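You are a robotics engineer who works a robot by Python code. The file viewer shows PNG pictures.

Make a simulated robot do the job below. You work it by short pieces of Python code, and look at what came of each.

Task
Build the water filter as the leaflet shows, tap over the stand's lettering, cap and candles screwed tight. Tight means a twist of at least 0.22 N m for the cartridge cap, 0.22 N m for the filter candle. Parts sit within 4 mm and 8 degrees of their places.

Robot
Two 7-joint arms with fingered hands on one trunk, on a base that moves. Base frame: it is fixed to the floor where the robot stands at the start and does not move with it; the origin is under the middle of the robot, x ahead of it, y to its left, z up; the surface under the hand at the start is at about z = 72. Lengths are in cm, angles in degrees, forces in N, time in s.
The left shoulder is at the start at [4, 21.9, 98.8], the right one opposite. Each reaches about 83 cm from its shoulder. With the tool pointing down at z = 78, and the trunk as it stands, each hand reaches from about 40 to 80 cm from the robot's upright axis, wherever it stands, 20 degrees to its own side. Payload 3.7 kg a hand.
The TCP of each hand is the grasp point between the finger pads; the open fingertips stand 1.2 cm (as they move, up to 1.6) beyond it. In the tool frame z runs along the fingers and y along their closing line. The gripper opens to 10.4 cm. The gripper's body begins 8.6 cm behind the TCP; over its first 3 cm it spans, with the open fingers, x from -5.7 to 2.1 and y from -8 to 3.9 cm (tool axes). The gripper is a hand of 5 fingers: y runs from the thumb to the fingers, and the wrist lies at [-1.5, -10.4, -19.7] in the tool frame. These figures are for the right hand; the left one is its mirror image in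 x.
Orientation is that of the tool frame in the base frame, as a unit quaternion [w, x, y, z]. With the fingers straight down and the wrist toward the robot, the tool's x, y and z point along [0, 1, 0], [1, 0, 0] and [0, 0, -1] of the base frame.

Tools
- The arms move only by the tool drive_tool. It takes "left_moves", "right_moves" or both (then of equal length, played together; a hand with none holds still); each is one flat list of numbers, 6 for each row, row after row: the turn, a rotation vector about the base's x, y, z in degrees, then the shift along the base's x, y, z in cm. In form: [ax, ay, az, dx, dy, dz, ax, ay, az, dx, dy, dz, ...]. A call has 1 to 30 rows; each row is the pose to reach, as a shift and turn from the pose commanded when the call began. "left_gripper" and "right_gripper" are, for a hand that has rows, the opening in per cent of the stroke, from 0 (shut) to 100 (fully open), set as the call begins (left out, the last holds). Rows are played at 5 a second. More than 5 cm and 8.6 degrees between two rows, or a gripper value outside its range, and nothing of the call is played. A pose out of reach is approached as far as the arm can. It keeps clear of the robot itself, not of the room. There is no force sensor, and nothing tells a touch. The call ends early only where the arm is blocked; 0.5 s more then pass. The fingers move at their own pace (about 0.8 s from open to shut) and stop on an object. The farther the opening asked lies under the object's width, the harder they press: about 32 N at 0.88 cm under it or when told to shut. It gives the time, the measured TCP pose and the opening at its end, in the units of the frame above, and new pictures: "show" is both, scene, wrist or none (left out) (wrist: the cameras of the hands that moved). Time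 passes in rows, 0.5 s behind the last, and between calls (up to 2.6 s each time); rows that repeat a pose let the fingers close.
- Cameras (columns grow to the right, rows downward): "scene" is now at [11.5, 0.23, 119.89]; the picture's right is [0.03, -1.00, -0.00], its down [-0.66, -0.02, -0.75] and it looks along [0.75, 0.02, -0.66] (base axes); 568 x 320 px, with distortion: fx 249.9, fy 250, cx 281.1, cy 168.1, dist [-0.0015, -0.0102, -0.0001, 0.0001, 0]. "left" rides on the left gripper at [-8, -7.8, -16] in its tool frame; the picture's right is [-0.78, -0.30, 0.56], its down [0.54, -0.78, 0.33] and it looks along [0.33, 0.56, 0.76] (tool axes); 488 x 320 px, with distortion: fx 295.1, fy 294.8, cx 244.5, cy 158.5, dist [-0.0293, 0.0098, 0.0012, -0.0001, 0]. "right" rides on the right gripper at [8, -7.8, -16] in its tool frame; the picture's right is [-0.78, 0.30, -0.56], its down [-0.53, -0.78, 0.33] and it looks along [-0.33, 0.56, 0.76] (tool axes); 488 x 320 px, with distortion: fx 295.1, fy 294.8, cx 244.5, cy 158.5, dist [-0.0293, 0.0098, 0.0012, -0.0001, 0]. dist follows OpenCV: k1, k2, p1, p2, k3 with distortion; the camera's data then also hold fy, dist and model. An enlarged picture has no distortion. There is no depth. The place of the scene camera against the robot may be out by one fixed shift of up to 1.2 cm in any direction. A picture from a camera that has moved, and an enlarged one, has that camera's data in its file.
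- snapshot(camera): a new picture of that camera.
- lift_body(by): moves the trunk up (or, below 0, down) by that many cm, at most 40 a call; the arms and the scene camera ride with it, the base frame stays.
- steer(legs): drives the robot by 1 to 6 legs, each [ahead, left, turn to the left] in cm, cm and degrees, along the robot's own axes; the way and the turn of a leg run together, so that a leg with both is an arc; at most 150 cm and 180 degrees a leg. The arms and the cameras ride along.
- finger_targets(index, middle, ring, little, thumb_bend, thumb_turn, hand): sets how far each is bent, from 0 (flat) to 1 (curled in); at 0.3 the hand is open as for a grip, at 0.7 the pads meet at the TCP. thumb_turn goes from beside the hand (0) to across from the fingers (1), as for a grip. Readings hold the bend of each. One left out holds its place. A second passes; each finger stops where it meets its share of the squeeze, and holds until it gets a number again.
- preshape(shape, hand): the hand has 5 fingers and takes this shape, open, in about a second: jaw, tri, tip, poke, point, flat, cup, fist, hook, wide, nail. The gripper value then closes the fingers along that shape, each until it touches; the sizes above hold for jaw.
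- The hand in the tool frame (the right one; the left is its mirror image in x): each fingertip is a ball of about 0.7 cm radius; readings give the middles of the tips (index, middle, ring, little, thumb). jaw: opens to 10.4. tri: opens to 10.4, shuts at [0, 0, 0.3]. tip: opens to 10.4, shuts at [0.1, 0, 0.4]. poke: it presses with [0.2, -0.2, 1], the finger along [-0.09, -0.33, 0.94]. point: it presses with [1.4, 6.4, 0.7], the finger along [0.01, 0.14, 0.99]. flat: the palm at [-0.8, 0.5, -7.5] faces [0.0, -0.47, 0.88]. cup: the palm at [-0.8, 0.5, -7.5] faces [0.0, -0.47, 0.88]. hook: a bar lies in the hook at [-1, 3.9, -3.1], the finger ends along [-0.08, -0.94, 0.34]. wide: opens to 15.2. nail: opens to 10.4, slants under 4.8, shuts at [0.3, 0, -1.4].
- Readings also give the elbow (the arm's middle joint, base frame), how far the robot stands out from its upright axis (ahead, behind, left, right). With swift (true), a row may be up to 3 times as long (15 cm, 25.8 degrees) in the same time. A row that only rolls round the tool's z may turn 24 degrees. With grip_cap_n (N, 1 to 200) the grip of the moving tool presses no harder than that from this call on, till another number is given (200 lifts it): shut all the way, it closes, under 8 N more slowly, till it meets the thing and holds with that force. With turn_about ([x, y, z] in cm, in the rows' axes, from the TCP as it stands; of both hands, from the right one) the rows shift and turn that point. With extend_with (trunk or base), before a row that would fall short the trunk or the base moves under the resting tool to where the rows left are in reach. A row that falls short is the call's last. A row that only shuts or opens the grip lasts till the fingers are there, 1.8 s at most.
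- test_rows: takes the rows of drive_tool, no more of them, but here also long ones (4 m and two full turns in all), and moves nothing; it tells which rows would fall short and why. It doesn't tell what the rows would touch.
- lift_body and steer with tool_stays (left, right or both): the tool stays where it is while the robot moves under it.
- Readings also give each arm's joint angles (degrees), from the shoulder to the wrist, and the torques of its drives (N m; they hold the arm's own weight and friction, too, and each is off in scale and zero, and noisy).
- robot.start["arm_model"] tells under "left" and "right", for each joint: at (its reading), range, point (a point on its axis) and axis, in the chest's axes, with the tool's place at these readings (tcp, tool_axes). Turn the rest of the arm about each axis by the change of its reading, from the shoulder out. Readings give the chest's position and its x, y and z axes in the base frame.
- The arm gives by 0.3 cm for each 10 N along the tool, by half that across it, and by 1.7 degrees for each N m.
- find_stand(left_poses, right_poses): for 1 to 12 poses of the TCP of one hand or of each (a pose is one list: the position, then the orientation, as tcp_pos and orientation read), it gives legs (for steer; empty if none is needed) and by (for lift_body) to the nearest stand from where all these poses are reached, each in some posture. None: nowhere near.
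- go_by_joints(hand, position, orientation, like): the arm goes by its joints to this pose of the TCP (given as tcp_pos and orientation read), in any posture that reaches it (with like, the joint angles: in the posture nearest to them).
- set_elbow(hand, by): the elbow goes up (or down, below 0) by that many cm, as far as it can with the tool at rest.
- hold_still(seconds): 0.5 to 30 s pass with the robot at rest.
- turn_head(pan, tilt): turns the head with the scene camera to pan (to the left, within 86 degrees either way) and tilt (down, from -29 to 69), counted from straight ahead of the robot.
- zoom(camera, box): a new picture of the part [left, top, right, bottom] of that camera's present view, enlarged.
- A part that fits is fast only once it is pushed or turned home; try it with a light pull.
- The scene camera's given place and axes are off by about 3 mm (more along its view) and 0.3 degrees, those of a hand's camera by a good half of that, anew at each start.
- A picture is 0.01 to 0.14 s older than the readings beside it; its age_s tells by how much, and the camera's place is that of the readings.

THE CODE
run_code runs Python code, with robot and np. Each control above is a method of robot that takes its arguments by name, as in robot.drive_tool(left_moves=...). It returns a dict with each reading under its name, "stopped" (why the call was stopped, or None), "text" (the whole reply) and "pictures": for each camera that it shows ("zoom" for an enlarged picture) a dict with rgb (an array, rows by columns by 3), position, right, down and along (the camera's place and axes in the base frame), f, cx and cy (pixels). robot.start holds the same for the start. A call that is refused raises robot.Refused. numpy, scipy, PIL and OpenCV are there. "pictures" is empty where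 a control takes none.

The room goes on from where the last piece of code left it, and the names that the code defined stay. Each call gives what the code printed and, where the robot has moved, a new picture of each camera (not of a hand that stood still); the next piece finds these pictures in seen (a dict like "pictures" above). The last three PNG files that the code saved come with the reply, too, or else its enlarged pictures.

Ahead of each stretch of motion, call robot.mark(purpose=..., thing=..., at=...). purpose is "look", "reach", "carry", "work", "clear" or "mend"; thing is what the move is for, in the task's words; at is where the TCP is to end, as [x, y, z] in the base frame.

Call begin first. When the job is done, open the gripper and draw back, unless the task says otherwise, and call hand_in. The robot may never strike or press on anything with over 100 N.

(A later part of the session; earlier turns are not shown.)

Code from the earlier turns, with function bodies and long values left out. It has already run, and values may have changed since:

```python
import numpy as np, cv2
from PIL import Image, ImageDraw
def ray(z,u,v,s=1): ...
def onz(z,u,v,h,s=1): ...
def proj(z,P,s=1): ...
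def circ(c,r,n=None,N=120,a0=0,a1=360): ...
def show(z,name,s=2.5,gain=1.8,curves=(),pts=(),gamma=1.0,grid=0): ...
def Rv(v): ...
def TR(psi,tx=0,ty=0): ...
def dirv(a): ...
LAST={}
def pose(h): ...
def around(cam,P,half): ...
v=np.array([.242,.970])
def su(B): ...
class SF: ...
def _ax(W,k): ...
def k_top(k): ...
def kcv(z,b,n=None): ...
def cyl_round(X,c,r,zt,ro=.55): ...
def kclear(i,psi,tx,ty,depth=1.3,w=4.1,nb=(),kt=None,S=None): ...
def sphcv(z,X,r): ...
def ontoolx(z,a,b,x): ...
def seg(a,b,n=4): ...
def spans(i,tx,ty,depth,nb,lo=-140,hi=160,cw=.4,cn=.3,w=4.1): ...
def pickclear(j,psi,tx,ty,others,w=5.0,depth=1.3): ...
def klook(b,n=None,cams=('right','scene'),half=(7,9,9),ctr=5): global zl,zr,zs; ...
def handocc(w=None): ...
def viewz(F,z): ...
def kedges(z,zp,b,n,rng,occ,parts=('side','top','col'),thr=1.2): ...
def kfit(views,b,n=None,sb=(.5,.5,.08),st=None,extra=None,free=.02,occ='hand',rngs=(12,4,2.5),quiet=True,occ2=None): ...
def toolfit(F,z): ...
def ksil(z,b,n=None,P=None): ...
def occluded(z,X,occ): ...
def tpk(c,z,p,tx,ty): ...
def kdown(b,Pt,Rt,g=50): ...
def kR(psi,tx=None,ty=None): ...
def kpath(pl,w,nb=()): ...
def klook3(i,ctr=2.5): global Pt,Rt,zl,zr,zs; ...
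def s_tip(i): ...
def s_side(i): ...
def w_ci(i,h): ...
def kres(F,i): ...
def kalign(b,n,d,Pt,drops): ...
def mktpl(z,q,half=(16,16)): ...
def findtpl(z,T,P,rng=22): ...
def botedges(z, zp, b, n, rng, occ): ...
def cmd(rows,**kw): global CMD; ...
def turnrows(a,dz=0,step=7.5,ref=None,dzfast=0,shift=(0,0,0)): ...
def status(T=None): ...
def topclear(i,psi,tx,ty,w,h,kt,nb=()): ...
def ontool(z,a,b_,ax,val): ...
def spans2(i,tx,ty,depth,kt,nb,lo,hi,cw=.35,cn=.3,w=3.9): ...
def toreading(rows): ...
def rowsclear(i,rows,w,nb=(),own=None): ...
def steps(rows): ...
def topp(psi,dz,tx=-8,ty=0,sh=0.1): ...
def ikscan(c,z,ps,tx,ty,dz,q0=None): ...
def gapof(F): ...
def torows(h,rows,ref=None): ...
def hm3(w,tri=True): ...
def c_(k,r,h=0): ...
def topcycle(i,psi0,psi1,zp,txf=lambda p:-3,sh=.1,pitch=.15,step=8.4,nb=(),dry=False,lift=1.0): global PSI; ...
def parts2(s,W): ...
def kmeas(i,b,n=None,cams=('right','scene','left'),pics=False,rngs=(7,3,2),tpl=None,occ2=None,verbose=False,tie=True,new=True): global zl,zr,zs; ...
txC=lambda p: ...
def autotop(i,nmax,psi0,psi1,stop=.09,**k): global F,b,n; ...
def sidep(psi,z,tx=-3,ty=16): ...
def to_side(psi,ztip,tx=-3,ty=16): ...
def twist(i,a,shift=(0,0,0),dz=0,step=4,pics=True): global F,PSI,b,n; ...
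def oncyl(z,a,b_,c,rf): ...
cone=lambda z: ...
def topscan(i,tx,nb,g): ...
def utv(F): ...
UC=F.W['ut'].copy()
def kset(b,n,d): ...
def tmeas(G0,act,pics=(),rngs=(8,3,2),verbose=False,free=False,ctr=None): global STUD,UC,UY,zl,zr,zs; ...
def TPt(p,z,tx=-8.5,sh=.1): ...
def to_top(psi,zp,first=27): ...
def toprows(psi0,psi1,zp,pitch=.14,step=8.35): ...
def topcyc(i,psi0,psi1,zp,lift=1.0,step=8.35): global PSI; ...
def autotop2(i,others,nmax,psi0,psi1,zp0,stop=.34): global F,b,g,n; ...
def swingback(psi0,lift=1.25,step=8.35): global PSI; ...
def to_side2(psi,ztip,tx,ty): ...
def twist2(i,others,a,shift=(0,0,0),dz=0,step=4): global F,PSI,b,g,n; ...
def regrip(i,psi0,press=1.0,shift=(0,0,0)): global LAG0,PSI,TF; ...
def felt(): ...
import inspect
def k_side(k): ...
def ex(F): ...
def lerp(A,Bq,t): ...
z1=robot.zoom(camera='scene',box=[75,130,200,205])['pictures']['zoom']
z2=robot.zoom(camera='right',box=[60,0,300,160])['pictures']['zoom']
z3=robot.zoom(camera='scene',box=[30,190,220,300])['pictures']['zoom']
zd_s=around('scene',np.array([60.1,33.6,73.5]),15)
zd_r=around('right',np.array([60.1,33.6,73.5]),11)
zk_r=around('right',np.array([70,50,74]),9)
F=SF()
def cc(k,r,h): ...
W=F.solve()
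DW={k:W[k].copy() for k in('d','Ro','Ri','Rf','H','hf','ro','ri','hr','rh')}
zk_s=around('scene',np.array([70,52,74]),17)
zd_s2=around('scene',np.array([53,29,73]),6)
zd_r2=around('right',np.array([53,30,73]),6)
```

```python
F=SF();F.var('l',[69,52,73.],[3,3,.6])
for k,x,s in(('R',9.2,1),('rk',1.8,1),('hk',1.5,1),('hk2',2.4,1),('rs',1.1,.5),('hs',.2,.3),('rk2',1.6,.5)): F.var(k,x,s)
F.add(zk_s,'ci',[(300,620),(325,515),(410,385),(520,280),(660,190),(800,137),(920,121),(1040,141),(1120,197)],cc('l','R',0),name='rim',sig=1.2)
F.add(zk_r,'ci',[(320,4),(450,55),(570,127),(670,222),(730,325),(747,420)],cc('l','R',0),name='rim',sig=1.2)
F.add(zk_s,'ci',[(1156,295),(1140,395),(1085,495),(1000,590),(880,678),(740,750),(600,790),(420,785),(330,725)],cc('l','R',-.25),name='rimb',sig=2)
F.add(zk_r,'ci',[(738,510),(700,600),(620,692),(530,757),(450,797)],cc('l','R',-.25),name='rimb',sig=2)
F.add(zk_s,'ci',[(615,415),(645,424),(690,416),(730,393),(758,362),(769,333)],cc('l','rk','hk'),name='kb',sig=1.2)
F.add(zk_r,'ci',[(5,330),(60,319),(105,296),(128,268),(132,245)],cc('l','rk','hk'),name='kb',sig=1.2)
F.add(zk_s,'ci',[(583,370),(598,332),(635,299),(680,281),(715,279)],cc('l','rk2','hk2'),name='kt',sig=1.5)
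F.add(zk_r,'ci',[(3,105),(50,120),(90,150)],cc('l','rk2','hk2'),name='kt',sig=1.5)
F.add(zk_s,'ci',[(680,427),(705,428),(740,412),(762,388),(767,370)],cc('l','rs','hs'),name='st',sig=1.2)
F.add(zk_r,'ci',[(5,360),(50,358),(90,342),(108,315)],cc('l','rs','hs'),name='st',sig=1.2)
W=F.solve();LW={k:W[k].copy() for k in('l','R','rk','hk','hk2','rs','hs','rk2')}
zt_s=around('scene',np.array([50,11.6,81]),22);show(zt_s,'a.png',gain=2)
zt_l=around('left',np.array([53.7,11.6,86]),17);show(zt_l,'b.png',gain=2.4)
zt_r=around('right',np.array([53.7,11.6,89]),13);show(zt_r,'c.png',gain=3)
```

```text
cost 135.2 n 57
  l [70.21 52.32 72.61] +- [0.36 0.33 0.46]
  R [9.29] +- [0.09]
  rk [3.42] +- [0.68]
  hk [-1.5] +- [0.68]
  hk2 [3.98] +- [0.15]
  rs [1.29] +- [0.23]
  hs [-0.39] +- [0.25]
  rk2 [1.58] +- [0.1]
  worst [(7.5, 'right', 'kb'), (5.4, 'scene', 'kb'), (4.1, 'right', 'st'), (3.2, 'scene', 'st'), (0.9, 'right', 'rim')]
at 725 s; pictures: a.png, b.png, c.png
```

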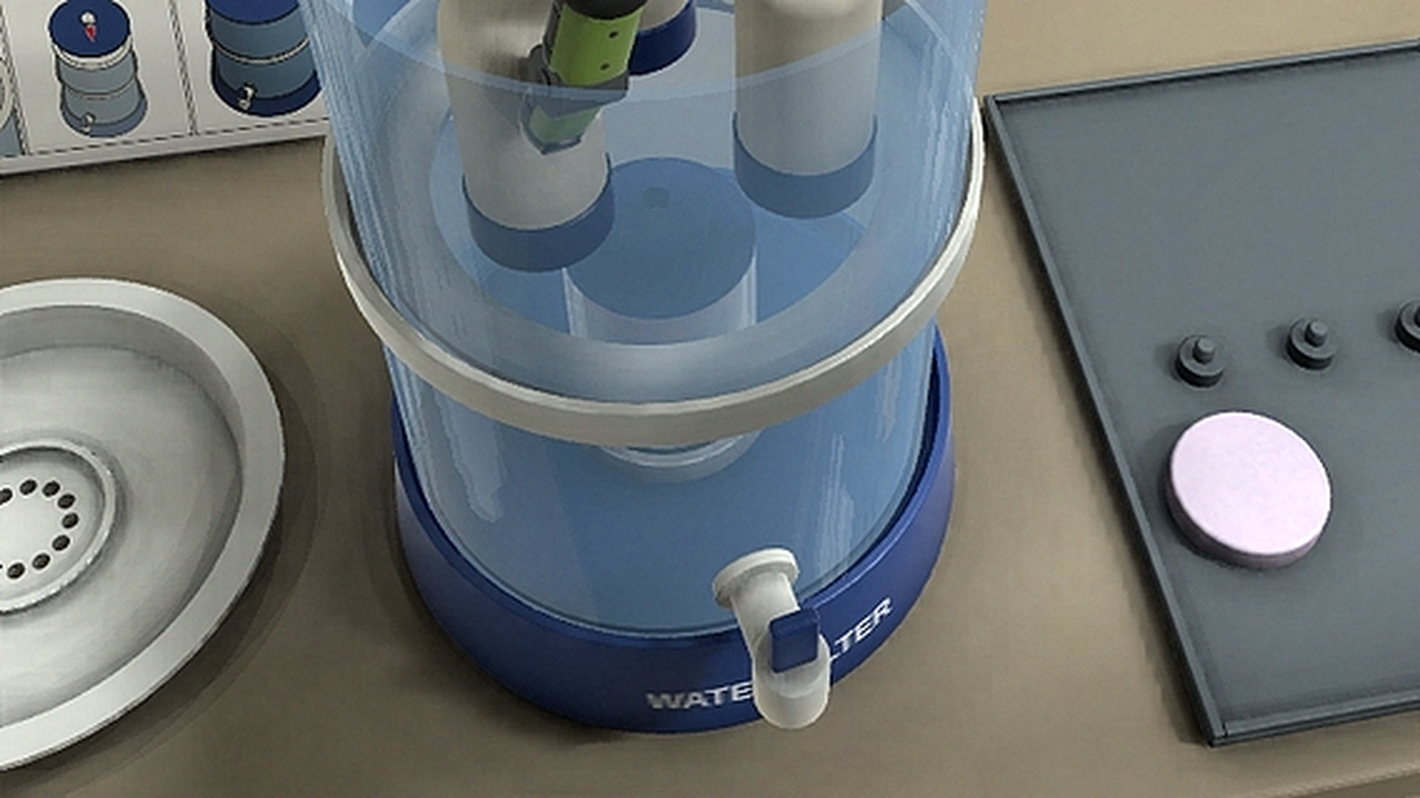

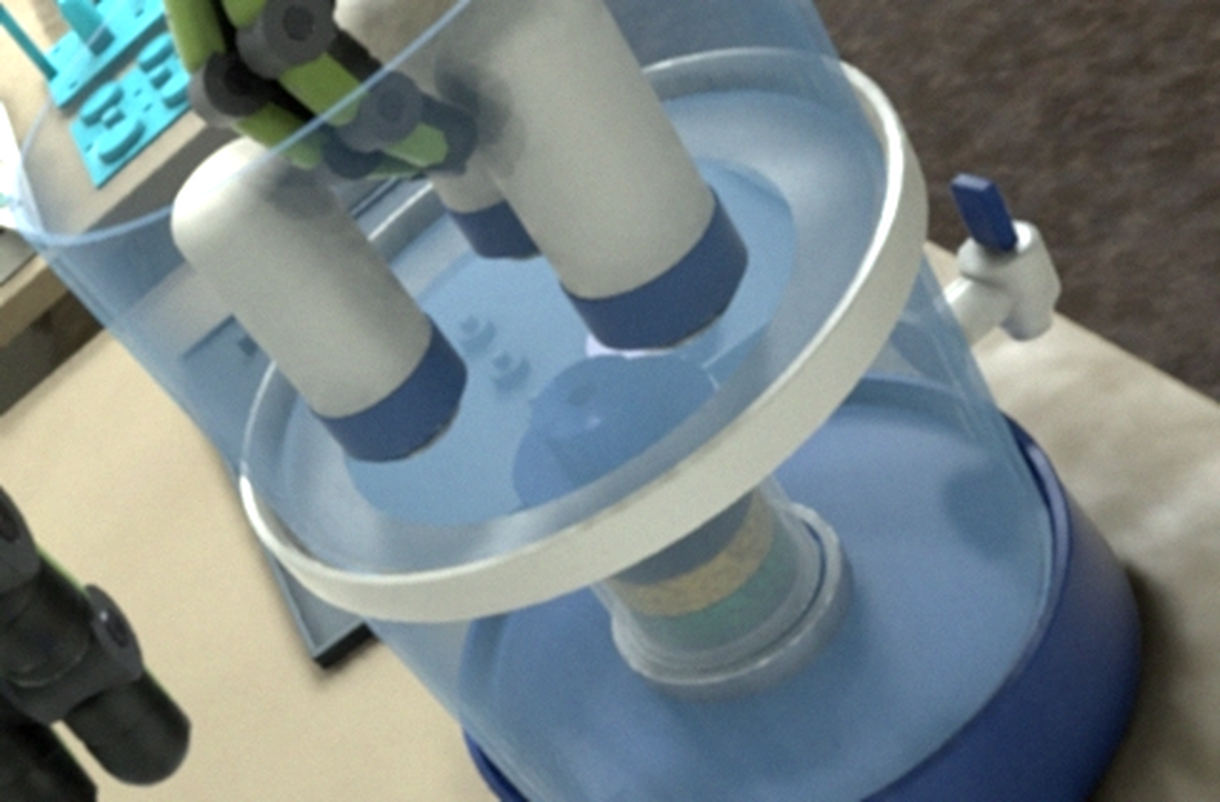

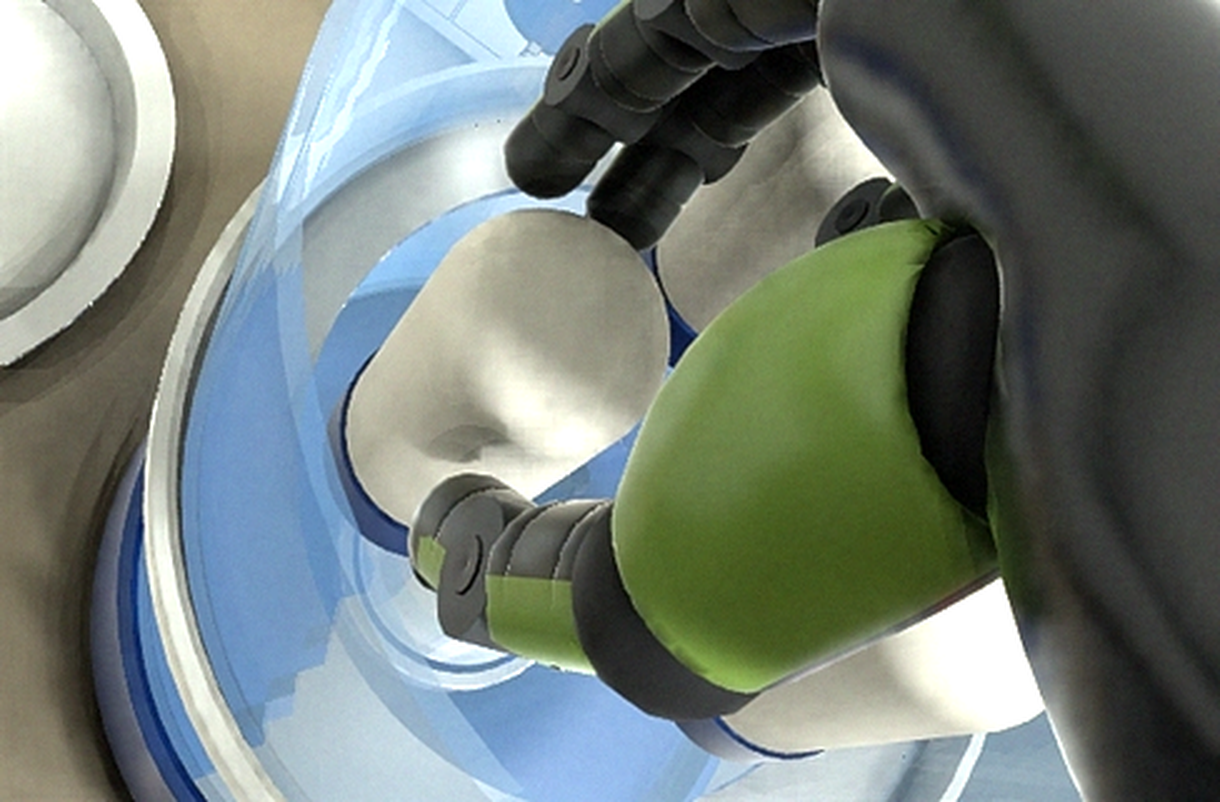

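```python
F=SF();F.var('l',[70.2,52.3,72.9],[3,3,.4])
for k,x,s in(('R',9.25,.1),('rk',1.8,.3),('hk',3.0,.5),('hk2',3.9,.5),('rs',1.1,.3),('hs',1.3,.5),('rk2',1.6,.3)): F.var(k,x,s)
F.add(zk_s,'ci',[(300,620),(325,515),(410,385),(520,280),(660,190),(800,137),(920,121),(1040,141),(1120,197)],cc('l','R',0),name='rim',sig=1.2)
F.add(zk_r,'ci',[(320,4),(450,55),(570,127),(670,222),(730,325),(747,420)],cc('l','R',0),name='rim',sig=1.2)
F.add(zk_s,'ci',[(1156,295),(1140,395),(1085,495),(1000,590),(880,678),(740,750),(600,790),(420,785),(330,725)],cc('l','R',-.25),name='rimb',sig=2)
F.add(zk_r,'ci',[(738,510),(700,600),(620,692),(530,757),(450,797)],cc('l','R',-.25),name='rimb',sig=2)
F.add(zk_s,'ci',[(615,415),(645,424),(690,416),(730,393),(758,362),(769,333)],cc('l','rk','hk'),name='kb',sig=1.2)
F.add(zk_r,'ci',[(5,330),(60,319),(105,296),(128,268),(132,245)],cc('l','rk','hk'),name='kb',sig=1.2)
F.add(zk_s,'ci',[(583,370),(598,332),(635,299),(680,281),(715,279)],cc('l','rk2','hk2'),name='kt',sig=1.5)
F.add(zk_r,'ci',[(3,105),(50,120),(90,150)],cc('l','rk2','hk2'),name='kt',sig=1.5)
F.add(zk_s,'ci',[(680,427),(705,428),(740,412),(762,388),(767,370)],cc('l','rs','hs'),name='st',sig=1.2)
F.add(zk_r,'ci',[(5,360),(50,358),(90,342),(108,315)],cc('l','rs','hs'),name='st',sig=1.2)
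W=F.solve();LW={k:W[k].copy() for k in('l','R','rk','hk','hk2','rs','hs','rk2')}
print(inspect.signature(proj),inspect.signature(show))
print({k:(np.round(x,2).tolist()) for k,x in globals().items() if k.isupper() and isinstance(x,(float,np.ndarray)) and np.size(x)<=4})
zt_s=around('scene',np.array([49.5,11.6,79]),16.5);show(zt_s,'a.png',gain=2.6)
zt_l=around('left',np.array([53.7,13.6,80]),14);show(zt_l,'b.png',gain=3)
```

```text
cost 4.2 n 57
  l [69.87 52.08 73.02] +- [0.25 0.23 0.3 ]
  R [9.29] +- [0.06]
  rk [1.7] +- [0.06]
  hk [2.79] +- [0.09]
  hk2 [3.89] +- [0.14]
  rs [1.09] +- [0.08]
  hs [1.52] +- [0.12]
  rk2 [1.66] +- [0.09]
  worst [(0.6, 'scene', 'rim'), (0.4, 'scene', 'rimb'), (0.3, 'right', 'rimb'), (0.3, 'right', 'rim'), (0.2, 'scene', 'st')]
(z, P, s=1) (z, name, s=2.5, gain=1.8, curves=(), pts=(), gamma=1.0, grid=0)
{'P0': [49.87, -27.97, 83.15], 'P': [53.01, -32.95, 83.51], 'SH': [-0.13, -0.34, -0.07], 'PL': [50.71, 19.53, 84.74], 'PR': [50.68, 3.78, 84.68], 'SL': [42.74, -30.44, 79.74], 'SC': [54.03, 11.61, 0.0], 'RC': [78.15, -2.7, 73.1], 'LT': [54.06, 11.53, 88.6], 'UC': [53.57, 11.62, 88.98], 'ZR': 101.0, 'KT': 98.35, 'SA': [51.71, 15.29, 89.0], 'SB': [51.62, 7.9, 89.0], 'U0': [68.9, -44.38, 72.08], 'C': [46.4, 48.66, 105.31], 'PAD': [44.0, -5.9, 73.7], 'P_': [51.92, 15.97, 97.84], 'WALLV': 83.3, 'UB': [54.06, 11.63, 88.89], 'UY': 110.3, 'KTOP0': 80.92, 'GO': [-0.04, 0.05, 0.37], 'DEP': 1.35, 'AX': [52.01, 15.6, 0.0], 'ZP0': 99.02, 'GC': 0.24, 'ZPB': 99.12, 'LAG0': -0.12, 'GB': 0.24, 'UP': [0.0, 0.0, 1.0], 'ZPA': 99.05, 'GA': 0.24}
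at 725 s; pictures: a.png, b.png
```

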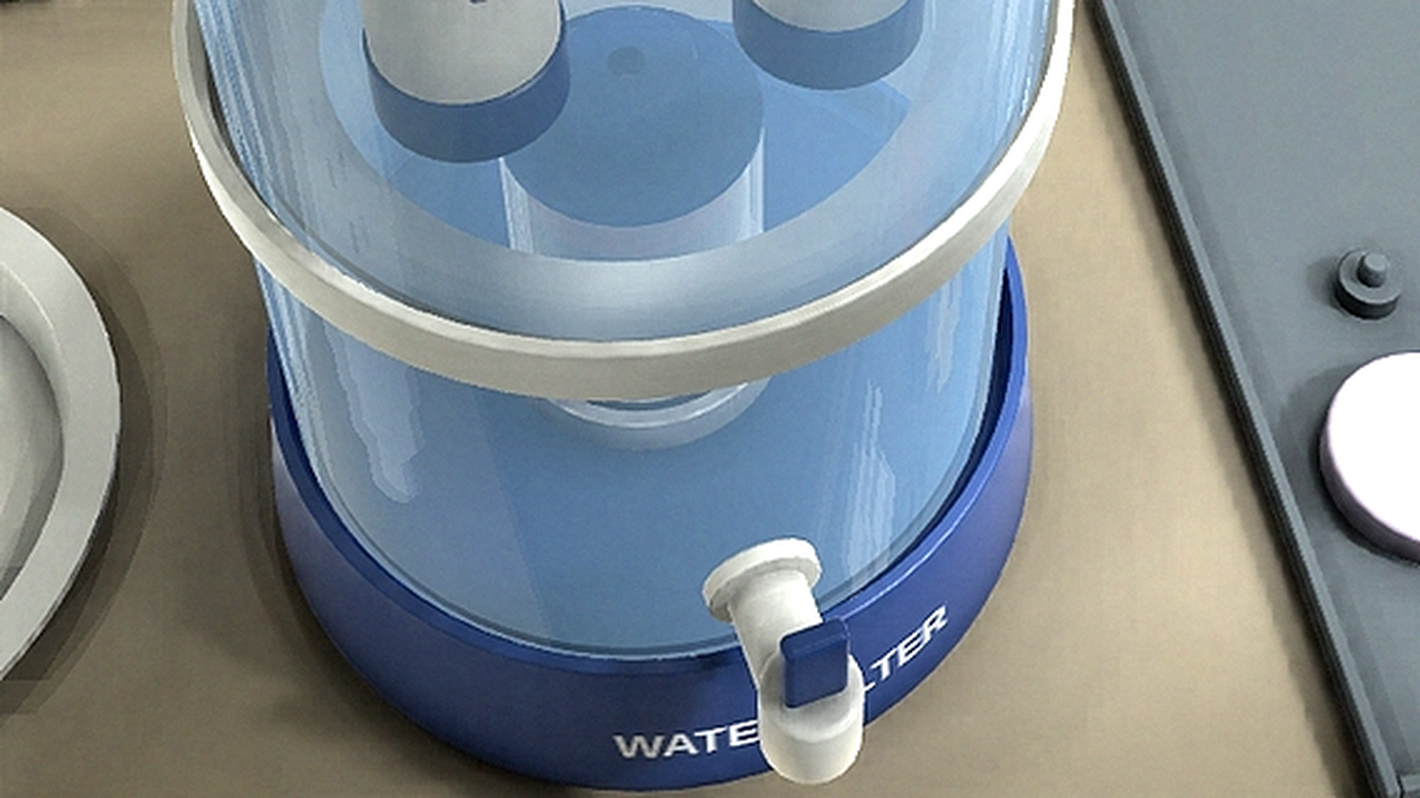

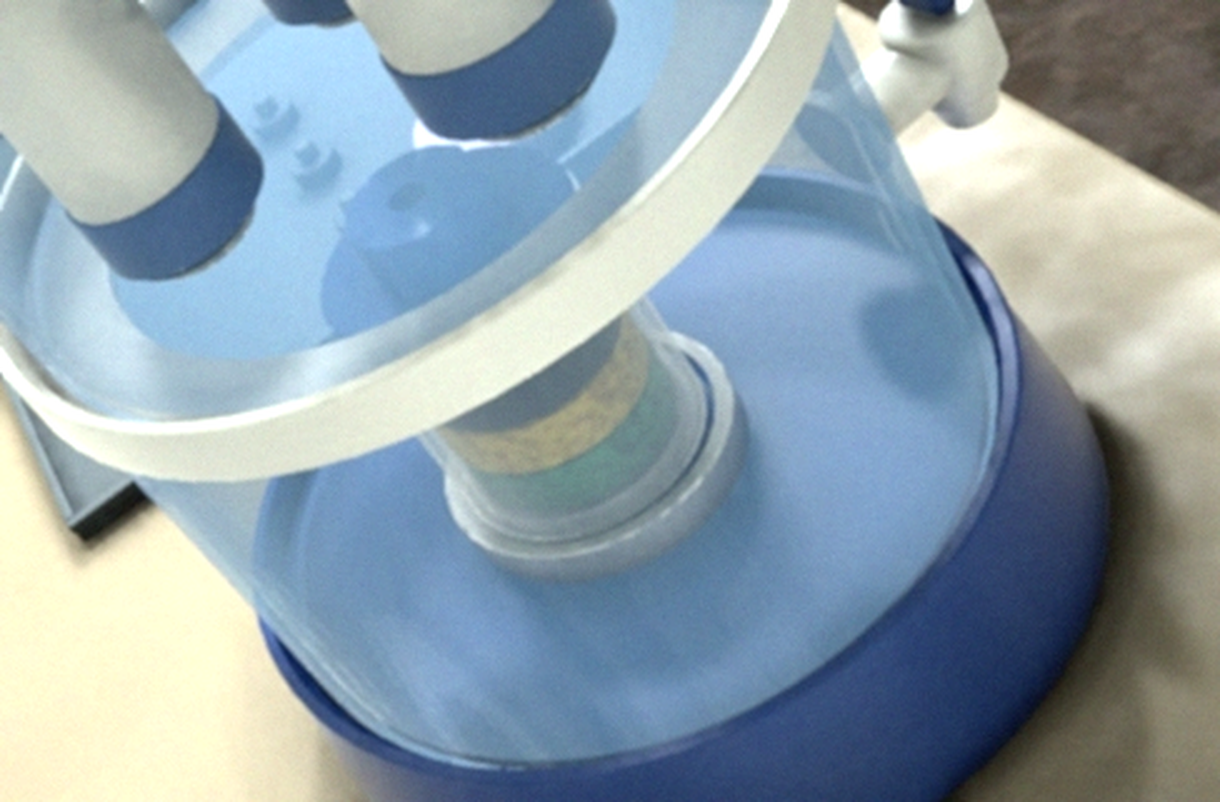

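```python
def snap(z,pts,rng=3,sc=2.5,closed=False):
    """moves hand-picked points (in order along a curve) onto the strongest edge across the curve"""
    im=cv2.GaussianBlur(z['rgb'].astype(np.float32),(0,0),.7);p=(np.array(pts,float)+.5)/sc-.5;t=np.gradient(p,axis=0);t/=np.linalg.norm(t,axis=1)[:,None];o=[]
    from scipy.ndimage import map_coordinates as mc
    s=np.arange(-rng-1,rng+1.01,.1)
    for a,d in zip(p,t):
        nn=np.array([-d[1],d[0]]);pr=0
        for k in(-2,-1,0,1,2):
            X=a+k*d+s[:,None]*nn;pr=pr+np.array([mc(im[...,c],[X[:,1],X[:,0]],order=1,mode='nearest') for c in range(3)]).T
        gr=np.linalg.norm(pr[10:]-pr[:-10],axis=1);s2=s[5:-5];gr=gr*np.exp(-(s2/(rng*1.2))**2);o.append(a+s2[gr.argmax()]*nn)
    return ((np.array(o)+.5)*sc-.5)
def sd_(k,r): return lambda W:(_ax(W,k)[0],W[r][0] if isinstance(r,str) else r,_ax(W,k)[1])
F=SF();F.var('s',[53.78,11.57,72.1],[.4,.4,.06]);F.var('lt',[53.8,11.6,76.],[.5,.5,.01]);F.var('rg',[53.7,11.6,88.4],[.5,.5,.3]);F.var('ut',UC,[.5,.5,.15])
for k,x,s in(('Rb',10.1,.2),('Rt',9.5,.3),('Rti',9.1,.3),('Hs',4.8,.3),('Rl',8.79,.05),('Rg',9.4,.1),('Rgi',9.1,.1),('Hg',1.6,.3),('Ru',8.79,.03),('Rin',6.5,.5),('hin',.5,.5)): F.var(k,x,s)
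P_=dict(
 sb=[(zt_s,[(278,520),(300,590),(350,665),(430,735),(530,778),(640,791),(740,783)]),(zt_s,[(880,712),(950,650),(1005,560),(1030,470)]),(zt_l,[(1090,415),(1109,500),(1100,590),(1060,675),(1000,750),(950,797)])],
 si=[(zt_s,[(320,490),(360,552),(440,614),(540,650),(640,661),(730,651)]),(zt_s,[(870,585),(940,520),(990,440),(1012,350)])],
 st=[(zt_l,[(945,228),(975,252),(995,280)]),(zt_l,[(300,700),(280,670),(262,625)]),(zt_s,[(1012,250),(1022,290),(1028,340)]),(zt_s,[(267,340),(268,375),(272,410)])],
 rb=[(zt_s,[(200,175),(250,255),(330,325),(450,379),(600,402),(720,390),(850,345),(950,280),(1030,185),(1060,110)]),(zt_l,[(836,20),(810,95),(740,200),(640,298),(520,382),(400,440),(270,477),(170,480),(80,452),(20,395)])],
 ri=[(zt_s,[(240,170),(300,243),(400,305),(500,333),(600,341),(700,335),(800,312),(950,222),(1030,115)]),(zt_l,[(770,10),(725,95),(660,175),(560,260),(440,337),(300,400),(180,421),(90,410)])],
 rin=[(zt_s,[(325,80),(350,135),(400,195),(490,243),(600,262),(700,252),(800,215),(870,160)]),(zt_l,[(115,300),(160,345),(250,359),(360,332),(480,268),(580,185),(650,85)])],
 ls=[(zt_s,[(262,290),(280,360),(300,430)]),(zt_s,[(1008,240),(1000,300),(990,370)]),(zt_l,[(845,40),(900,140),(935,215)]),(zt_l,[(150,490),(200,548),(250,605)])])
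FN=dict(sb=('ci',cc('s','Rb',0)),si=('ci',cc('s','Rti','Hs')),st=('ci',cc('s','Rt','Hs')),rb=('ci',cc('rg','Rg',0)),ri=('ci',cc('rg','Rgi','Hg')),rin=('ci',cc('rg','Rin','hin')),ls=('si',sd_('lt','Rl')))
SN={}
for k,L in P_.items():
    for z,p in L:
        q=snap(z,p,2);SN.setdefault(id(z),[]).append(q);F.add(z,FN[k][0],q,FN[k][1],name=k,sig=.8)
W=F.solve()
for z,nm in((zt_s,'a.png'),(zt_l,'b.png')):
    zz=viewz(F,z);show(zz,nm,gain=2.6,curves=[circ(*FN[k][1](W)) for k in('sb','si','st','rb','ri','rin')]);im=np.array(Image.open(nm))
    for q in SN[id(z)]:
        for p in q: cv2.circle(im,(int(p[0]),int(p[1])),4,(0,255,0),1)
    Image.fromarray(im).save(nm)
```

```text
cost 17.7 n 103
  s [53.83 11.58 72.09] +- [0.1  0.11 0.06]
  lt [53.8  11.74 76.  ] +- [0.1  0.11 0.01]
  rg [53.71 11.63 88.67] +- [0.1  0.1  0.08]
  ut [53.57 11.62 88.98] +- [0.5  0.5  0.15]
  Rb [10.02] +- [0.04]
  Rt [9.48] +- [0.03]
  Rti [9.09] +- [0.04]
  Hs [4.86] +- [0.11]
  Rl [8.8] +- [0.02]
  Rg [9.49] +- [0.03]
  Rgi [9.13] +- [0.04]
  Hg [1.47] +- [0.06]
  Ru [8.79] +- [0.03]
  Rin [6.62] +- [0.03]
  hin [0.32] +- [0.05]
  worst [(1.0, 'left', 'rb'), (0.9, 'scene', 'si'), (0.9, 'scene', 'ri'), (0.6, 'scene', 'si'), (0.6, 'left', 'ls')]
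at 725 s; pictures: a.png, b.png
```

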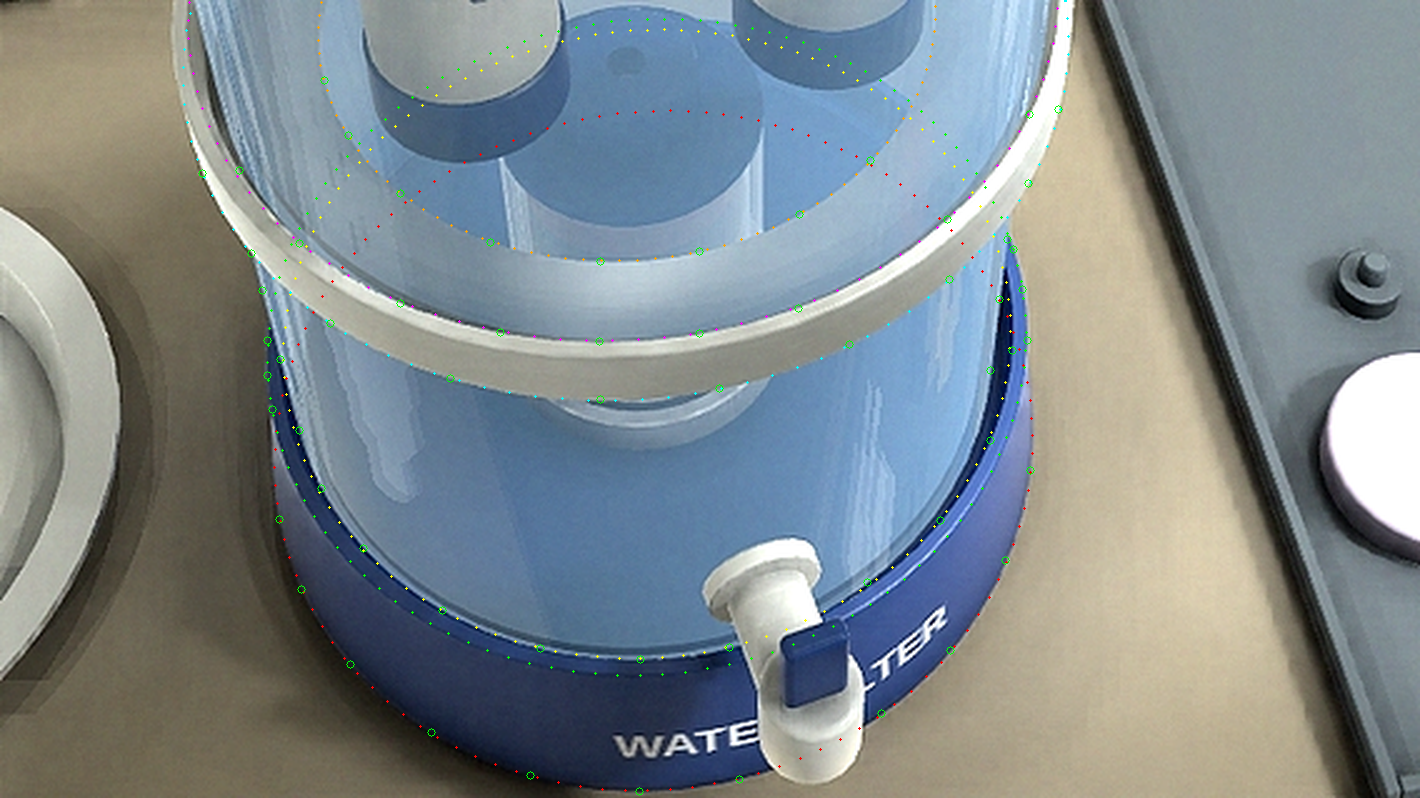

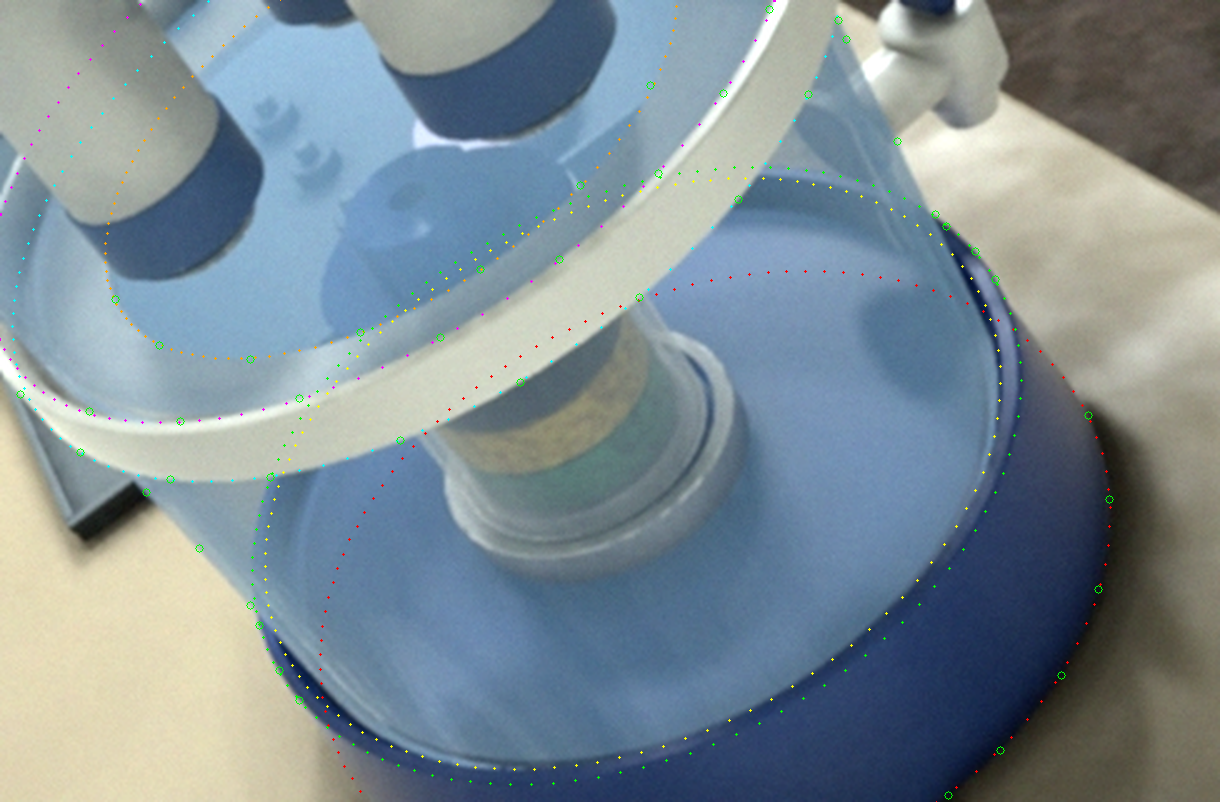

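```python
FS=F;WS={k:x.copy() for k,x in W.items() if isinstance(k,str)}
zp_s=around('scene',np.array([42.5,11.6,78.5]),7);zp_l=around('left',np.array([41.5,11.9,82]),5)
show(zp_s,'a.png',gain=2.2);show(zp_l,'b.png',gain=2.6)
```

```text
Traceback (most recent call last):
  File "code288", line 2, in <module>
    zp_s=around('scene',np.array([42.5,11.6,78.5]),7);zp_l=around('left',np.array([41.5,11.9,82]),5)
TypeError: snap() missing 1 required positional argument: 'pts'
at 725 s; pictures: none, as the robot has not moved
```

```python
esnap=snap
import dis,io
s=io.StringIO();dis.dis(around,file=s);print('\n'.join(l[10:90] for l in s.getvalue().splitlines() if any(k in l for k in('LOAD_GLOBAL','LOAD_ATTR','LOAD_CONST','STORE','CALL','LOAD_FAST')))[:3500])
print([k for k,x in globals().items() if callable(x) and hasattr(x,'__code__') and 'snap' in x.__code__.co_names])
```

```text
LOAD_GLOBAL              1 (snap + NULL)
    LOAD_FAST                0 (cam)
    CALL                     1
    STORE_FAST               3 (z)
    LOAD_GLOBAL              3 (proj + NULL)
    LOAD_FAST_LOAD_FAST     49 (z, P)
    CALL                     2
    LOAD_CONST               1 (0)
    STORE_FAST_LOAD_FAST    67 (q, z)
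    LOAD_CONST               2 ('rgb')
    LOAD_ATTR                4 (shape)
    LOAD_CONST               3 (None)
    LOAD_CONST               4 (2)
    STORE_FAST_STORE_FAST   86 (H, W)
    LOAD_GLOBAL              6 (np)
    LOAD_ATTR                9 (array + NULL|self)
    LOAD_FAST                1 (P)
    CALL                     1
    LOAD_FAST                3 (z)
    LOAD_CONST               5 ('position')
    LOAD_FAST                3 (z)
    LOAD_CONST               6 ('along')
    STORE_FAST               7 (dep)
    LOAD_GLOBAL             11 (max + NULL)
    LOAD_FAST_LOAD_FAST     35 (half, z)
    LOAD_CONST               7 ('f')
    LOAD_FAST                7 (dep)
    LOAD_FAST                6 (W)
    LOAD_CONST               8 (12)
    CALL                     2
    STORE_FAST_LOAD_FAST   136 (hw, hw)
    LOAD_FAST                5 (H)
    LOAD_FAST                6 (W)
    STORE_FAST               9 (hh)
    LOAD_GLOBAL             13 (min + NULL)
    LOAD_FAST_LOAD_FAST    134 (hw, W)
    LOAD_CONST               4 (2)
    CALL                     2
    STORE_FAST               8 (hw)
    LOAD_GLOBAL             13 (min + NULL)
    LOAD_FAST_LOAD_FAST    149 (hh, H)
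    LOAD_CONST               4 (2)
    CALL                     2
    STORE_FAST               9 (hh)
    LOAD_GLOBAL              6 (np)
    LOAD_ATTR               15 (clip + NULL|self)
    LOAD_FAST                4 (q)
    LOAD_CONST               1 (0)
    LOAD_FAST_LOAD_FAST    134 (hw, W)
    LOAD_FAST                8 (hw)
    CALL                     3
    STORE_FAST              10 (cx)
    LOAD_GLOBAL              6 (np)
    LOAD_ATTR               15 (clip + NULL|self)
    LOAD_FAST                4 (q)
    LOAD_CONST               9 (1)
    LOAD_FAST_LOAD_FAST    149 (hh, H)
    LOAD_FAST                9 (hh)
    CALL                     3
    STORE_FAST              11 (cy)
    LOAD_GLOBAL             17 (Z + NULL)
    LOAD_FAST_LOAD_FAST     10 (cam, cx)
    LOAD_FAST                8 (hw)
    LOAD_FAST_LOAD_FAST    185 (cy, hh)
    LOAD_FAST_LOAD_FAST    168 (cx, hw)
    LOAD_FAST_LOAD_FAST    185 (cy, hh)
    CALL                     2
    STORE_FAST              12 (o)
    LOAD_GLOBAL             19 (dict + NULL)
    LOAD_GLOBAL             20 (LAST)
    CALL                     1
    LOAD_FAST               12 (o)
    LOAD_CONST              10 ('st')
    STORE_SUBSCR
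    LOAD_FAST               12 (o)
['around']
at 725 s; pictures: none, as the robot has not moved
```

```python
def snap(cam): return robot.snapshot(camera=cam)['pictures'][cam]
zp_s=around('scene',np.array([42.5,11.6,78.5]),7);zp_l=around('left',np.array([41.5,11.9,82]),5)
show(zp_s,'a.png',gain=2.2);show(zp_l,'b.png',gain=2.6)
```

```text
at 725 s; pictures: a.png, b.png
```

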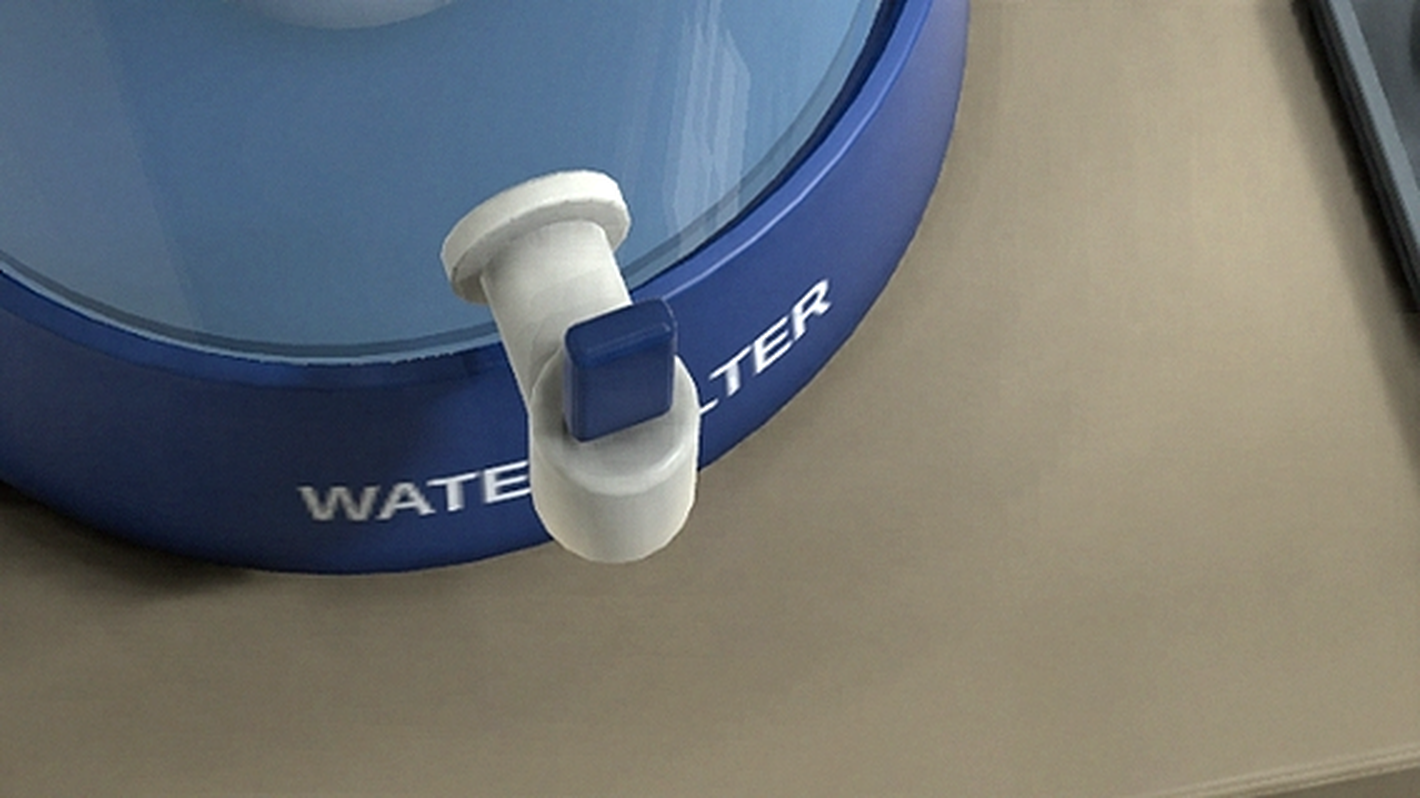

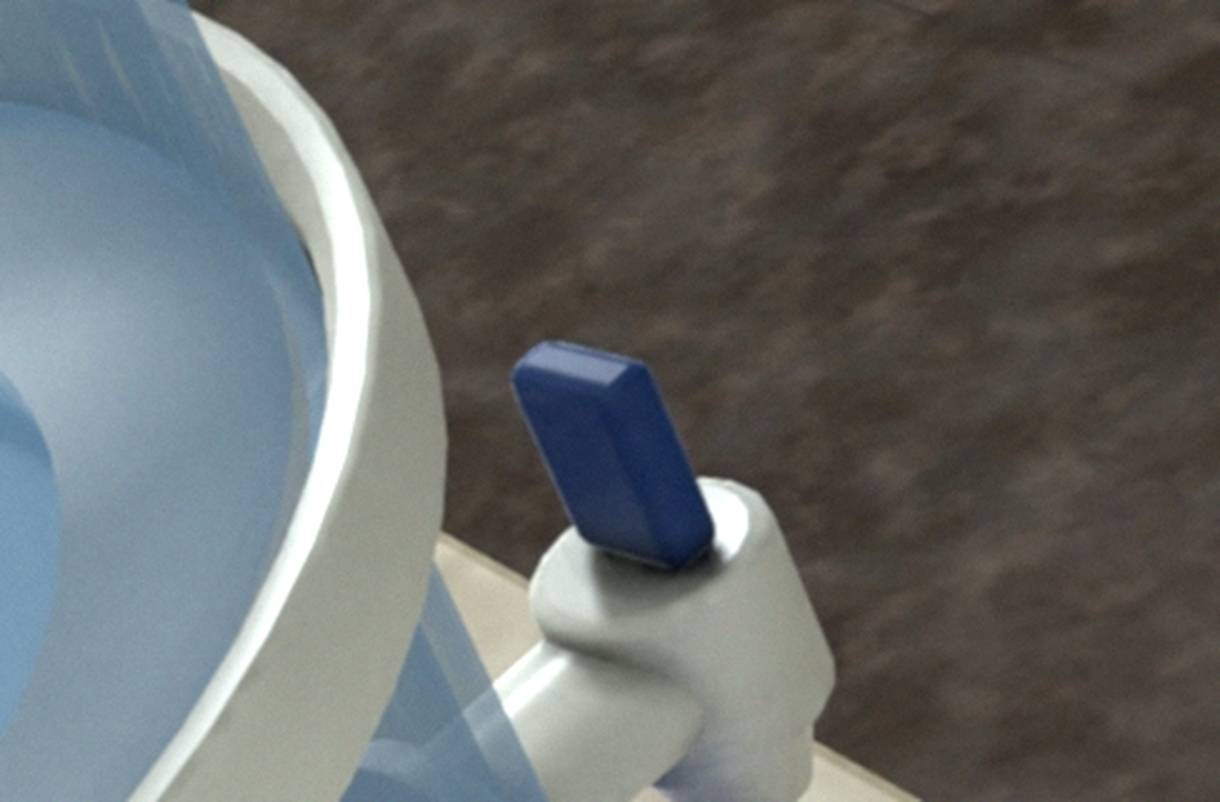

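```python
F=FS;F.var('tp',[41,12,84],3);F.var('w0',[150,2.5],[20,2]);F.var('w1',[205,2.5],[20,2])
def onst(k):
    def f(W):
        a,h=W[k];r=W['Rb'][0]+(W['Rt'][0]-W['Rb'][0])*h/W['Hs'][0];return (W['s']+r*dirv(a)+[0,0,h],)
    return f
F.add(zp_s,'pt',[(620,323)],lambda W:(W['tp'],),sig=1);F.add(zp_l,'pt',[(578,362)],lambda W:(W['tp'],),sig=1)
F.add(zp_s,'pt',[(300,487)],onst('w0'),sig=1);F.add(zp_s,'pt',[(829,281)],onst('w1'),sig=1)
W=F.solve(quiet=tuple(k for k in WS if k not in('s','lt','rg')))
d=W['tp']-W['lt'];print('tap az %.1f r %.2f'%(np.degrees(np.arctan2(d[1],d[0]))%360,np.hypot(*d[:2])),'lettering',W['w0'],W['w1'],(W['w0'][0]+W['w1'][0])/2)
```

```text
cost 18.2 n 111
  s [53.84 11.57 72.09] +- [0.1  0.11 0.06]
  lt [53.81 11.73 76.  ] +- [0.1  0.11 0.01]
  rg [53.72 11.62 88.67] +- [0.1  0.1  0.08]
  tp [41.73 12.58 83.04] +- [0.1  0.1  0.08]
  w0 [153.36   2.32] +- [0.26 0.1 ]
  w1 [204.28   2.09] +- [0.4  0.12]
  worst [(1.0, 'left', 'rb'), (0.9, 'scene', 'si'), (0.9, 'scene', 'ri'), (0.7, 'left', 'ls'), (0.6, 'scene', 'si')]
tap az 176.0 r 12.11 lettering [153.36   2.32] [204.28   2.09] 178.8246981318082
at 725 s; pictures: none, as the robot has not moved
```

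```python
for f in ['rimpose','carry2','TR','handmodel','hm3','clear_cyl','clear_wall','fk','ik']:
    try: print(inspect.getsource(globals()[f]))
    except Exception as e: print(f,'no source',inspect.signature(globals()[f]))
print({k:x for k,x in LAST.items() if 'left' in k or 'chest' in k or 'stands' in k})
print(np.array(LAST['left_elbow'][:2])@v)
```

```text
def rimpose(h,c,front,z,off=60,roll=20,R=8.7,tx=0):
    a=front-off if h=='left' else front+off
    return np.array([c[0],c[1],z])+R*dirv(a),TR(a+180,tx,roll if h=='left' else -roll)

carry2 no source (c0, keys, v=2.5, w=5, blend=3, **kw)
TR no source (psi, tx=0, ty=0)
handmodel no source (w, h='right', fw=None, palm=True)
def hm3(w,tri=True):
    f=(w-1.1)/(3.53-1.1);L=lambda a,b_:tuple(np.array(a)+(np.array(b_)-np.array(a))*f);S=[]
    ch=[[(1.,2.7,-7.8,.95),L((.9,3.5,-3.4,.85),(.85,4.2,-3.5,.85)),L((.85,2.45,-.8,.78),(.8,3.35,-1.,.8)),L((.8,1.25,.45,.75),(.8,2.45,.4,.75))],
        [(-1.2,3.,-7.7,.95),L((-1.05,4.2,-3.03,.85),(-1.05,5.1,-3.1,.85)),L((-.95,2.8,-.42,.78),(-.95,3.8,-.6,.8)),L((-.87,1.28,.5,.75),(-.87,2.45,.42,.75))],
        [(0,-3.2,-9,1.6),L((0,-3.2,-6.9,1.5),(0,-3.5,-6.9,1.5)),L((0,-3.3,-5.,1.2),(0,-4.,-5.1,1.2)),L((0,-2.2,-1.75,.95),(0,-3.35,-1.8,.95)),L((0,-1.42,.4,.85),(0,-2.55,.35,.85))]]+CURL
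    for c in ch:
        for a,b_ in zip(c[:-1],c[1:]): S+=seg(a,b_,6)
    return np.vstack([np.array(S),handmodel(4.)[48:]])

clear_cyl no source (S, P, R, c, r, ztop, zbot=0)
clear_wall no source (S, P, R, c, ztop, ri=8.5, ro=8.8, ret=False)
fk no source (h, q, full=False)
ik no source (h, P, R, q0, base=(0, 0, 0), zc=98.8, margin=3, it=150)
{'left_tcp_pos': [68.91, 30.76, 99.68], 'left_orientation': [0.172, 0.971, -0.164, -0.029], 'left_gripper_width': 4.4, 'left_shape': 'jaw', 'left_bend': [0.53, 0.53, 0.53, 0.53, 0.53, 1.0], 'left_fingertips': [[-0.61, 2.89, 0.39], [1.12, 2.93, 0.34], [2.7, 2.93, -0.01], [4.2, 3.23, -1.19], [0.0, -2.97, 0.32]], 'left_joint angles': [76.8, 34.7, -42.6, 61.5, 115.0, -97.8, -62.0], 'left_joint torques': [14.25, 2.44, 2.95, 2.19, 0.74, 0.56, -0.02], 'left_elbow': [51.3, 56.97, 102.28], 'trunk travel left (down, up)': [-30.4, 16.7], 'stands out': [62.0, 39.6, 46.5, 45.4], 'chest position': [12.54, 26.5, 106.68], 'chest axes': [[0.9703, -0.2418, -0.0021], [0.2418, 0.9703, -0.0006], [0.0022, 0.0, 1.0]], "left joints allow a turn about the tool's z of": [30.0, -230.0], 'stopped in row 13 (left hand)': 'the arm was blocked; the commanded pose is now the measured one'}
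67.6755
at 725 s; pictures: none, as the robot has not moved
```

```python
def ecirc(h,P,R,bs=None,zc=None):
    bs=LAST['robot x, y, heading'] if bs is None else bs;zc=LAST['chest position'][2] if zc is None else zc;sg=1 if h=='left' else -1
    S=np.array([bs[0],bs[1],zc])+Rv([0,0,bs[2]])@[4,21.9*sg,0];Wp=P+R@[1.5*sg,-10.4,-19.7];d=np.linalg.norm(Wp-S);a,b_=31.8,29.4
    if d>a+b_: return Wp,d,None
    x=(d*d+a*a-b_*b_)/(2*d);r=np.sqrt(a*a-x*x);e=(Wp-S)/d;v3=np.r_[v[:2],0];return Wp,d,(S+x*e)@v3+r*np.sqrt(1-(e@v3)**2)
print('now',ecirc('left',*pose('left')))
DC=DW['d'].copy()
for az in (30,45,60,75):
    for tx in (0,8):
        for ty in (0,15):
            P_=DC+8.65*dirv(az)+[0,0,2.4];R_=TR(az+180,tx,ty);print('dish az',az,tx,ty,*[np.round(x,1) if x is not None else None for x in ecirc('left',P_,R_)])
for az in (60,80,100): print('tank az',az,*[np.round(x,1) for x in ecirc('left',np.r_[UC[:2],100.5]+8.65*dirv(az),TR(az+180,0,15))])
for ps in (-170,-140,-100,-60,-20,20,50):
    print('knob',ps,[np.round(ecirc('left',np.array([69.9,52.1,76.6]),TR(ps,tx,0))[2] or -1,1) for tx in(0,-12,-25)])
print(TR(0,10,0),TR(0,0,10))
```

```text
now (array([ 75.76,  45.88, 114.61]), np.float64(54.77807349343067), np.float64(70.25272672032673))
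dish az 30 0 0 [77.3 41.8 94.2] 57.3 65.6
dish az 30 0 15 [74.7 46.3 93.9] 54.7 70.4
dish az 30 8 0 [74.8 40.4 95.5] 54.8 67.5
dish az 30 8 15 [72.3 44.9 95.2] 52.1 71.8
dish az 45 0 0 [74.6 46.  94.2] 54.5 70.4
dish az 45 0 15 [71.  49.6 93.9] 51.1 74.4
dish az 45 8 0 [72.6 44.  95.5] 52.3 71.2
dish az 45 8 15 [69.  47.6 95.2] 48.8 74.9
dish az 60 0 0 [70.9 49.3 94.2] 51.0 74.4
dish az 60 0 15 [66.4 51.9 93.9] 46.9 77.4
dish az 60 8 0 [69.5 46.9 95.5] 49.2 74.4
dish az 60 8 15 [65.  49.5 95.2] 45.0 77.4
dish az 75 0 0 [66.4 51.6 94.2] 46.8 77.4
dish az 75 0 15 [61.5 52.9 93.9] 42.4 79.5
dish az 75 8 0 [65.7 48.8 95.5] 45.6 76.9
dish az 75 8 15 [60.7 50.2 95.2] 41.0 79.0
tank az 60 [ 59.9  29.9 119.9] 43.9 67.8
tank az 80 [ 53.3  31.  119.9] 37.8 69.9
tank az 100 [ 46.7  29.7 119.9] 33.1 69.0
knob -170 [np.float64(66.4), np.int64(-1), np.int64(-1)]
knob -140 [np.float64(70.3), np.int64(-1), np.int64(-1)]
knob -100 [np.float64(76.6), np.float64(75.9), np.float64(73.7)]
knob -60 [np.float64(80.1), np.float64(80.8), np.float64(81.1)]
knob -20 [np.float64(80.8), np.float64(81.5), np.float64(81.8)]
knob 20 [np.float64(79.4), np.float64(79.6), np.float64(79.4)]
knob 50 [np.float64(76.8), np.float64(75.9), np.float64(74.5)]
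[[ 0.    0.98 -0.17]
 [ 1.    0.    0.  ]
 [ 0.   -0.17 -0.98]] [[ 0.    1.    0.  ]
 [ 0.98  0.    0.17]
 [ 0.17  0.   -0.98]]
at 725 s; pictures: none, as the robot has not moved
```

```python
z1=robot.zoom(camera='scene',box=[40,60,290,215])['pictures']['zoom'];show(z1,'a.png',gain=1.8);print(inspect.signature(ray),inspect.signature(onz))
```

```text
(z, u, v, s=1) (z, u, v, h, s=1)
at 725 s; pictures: a.png
```

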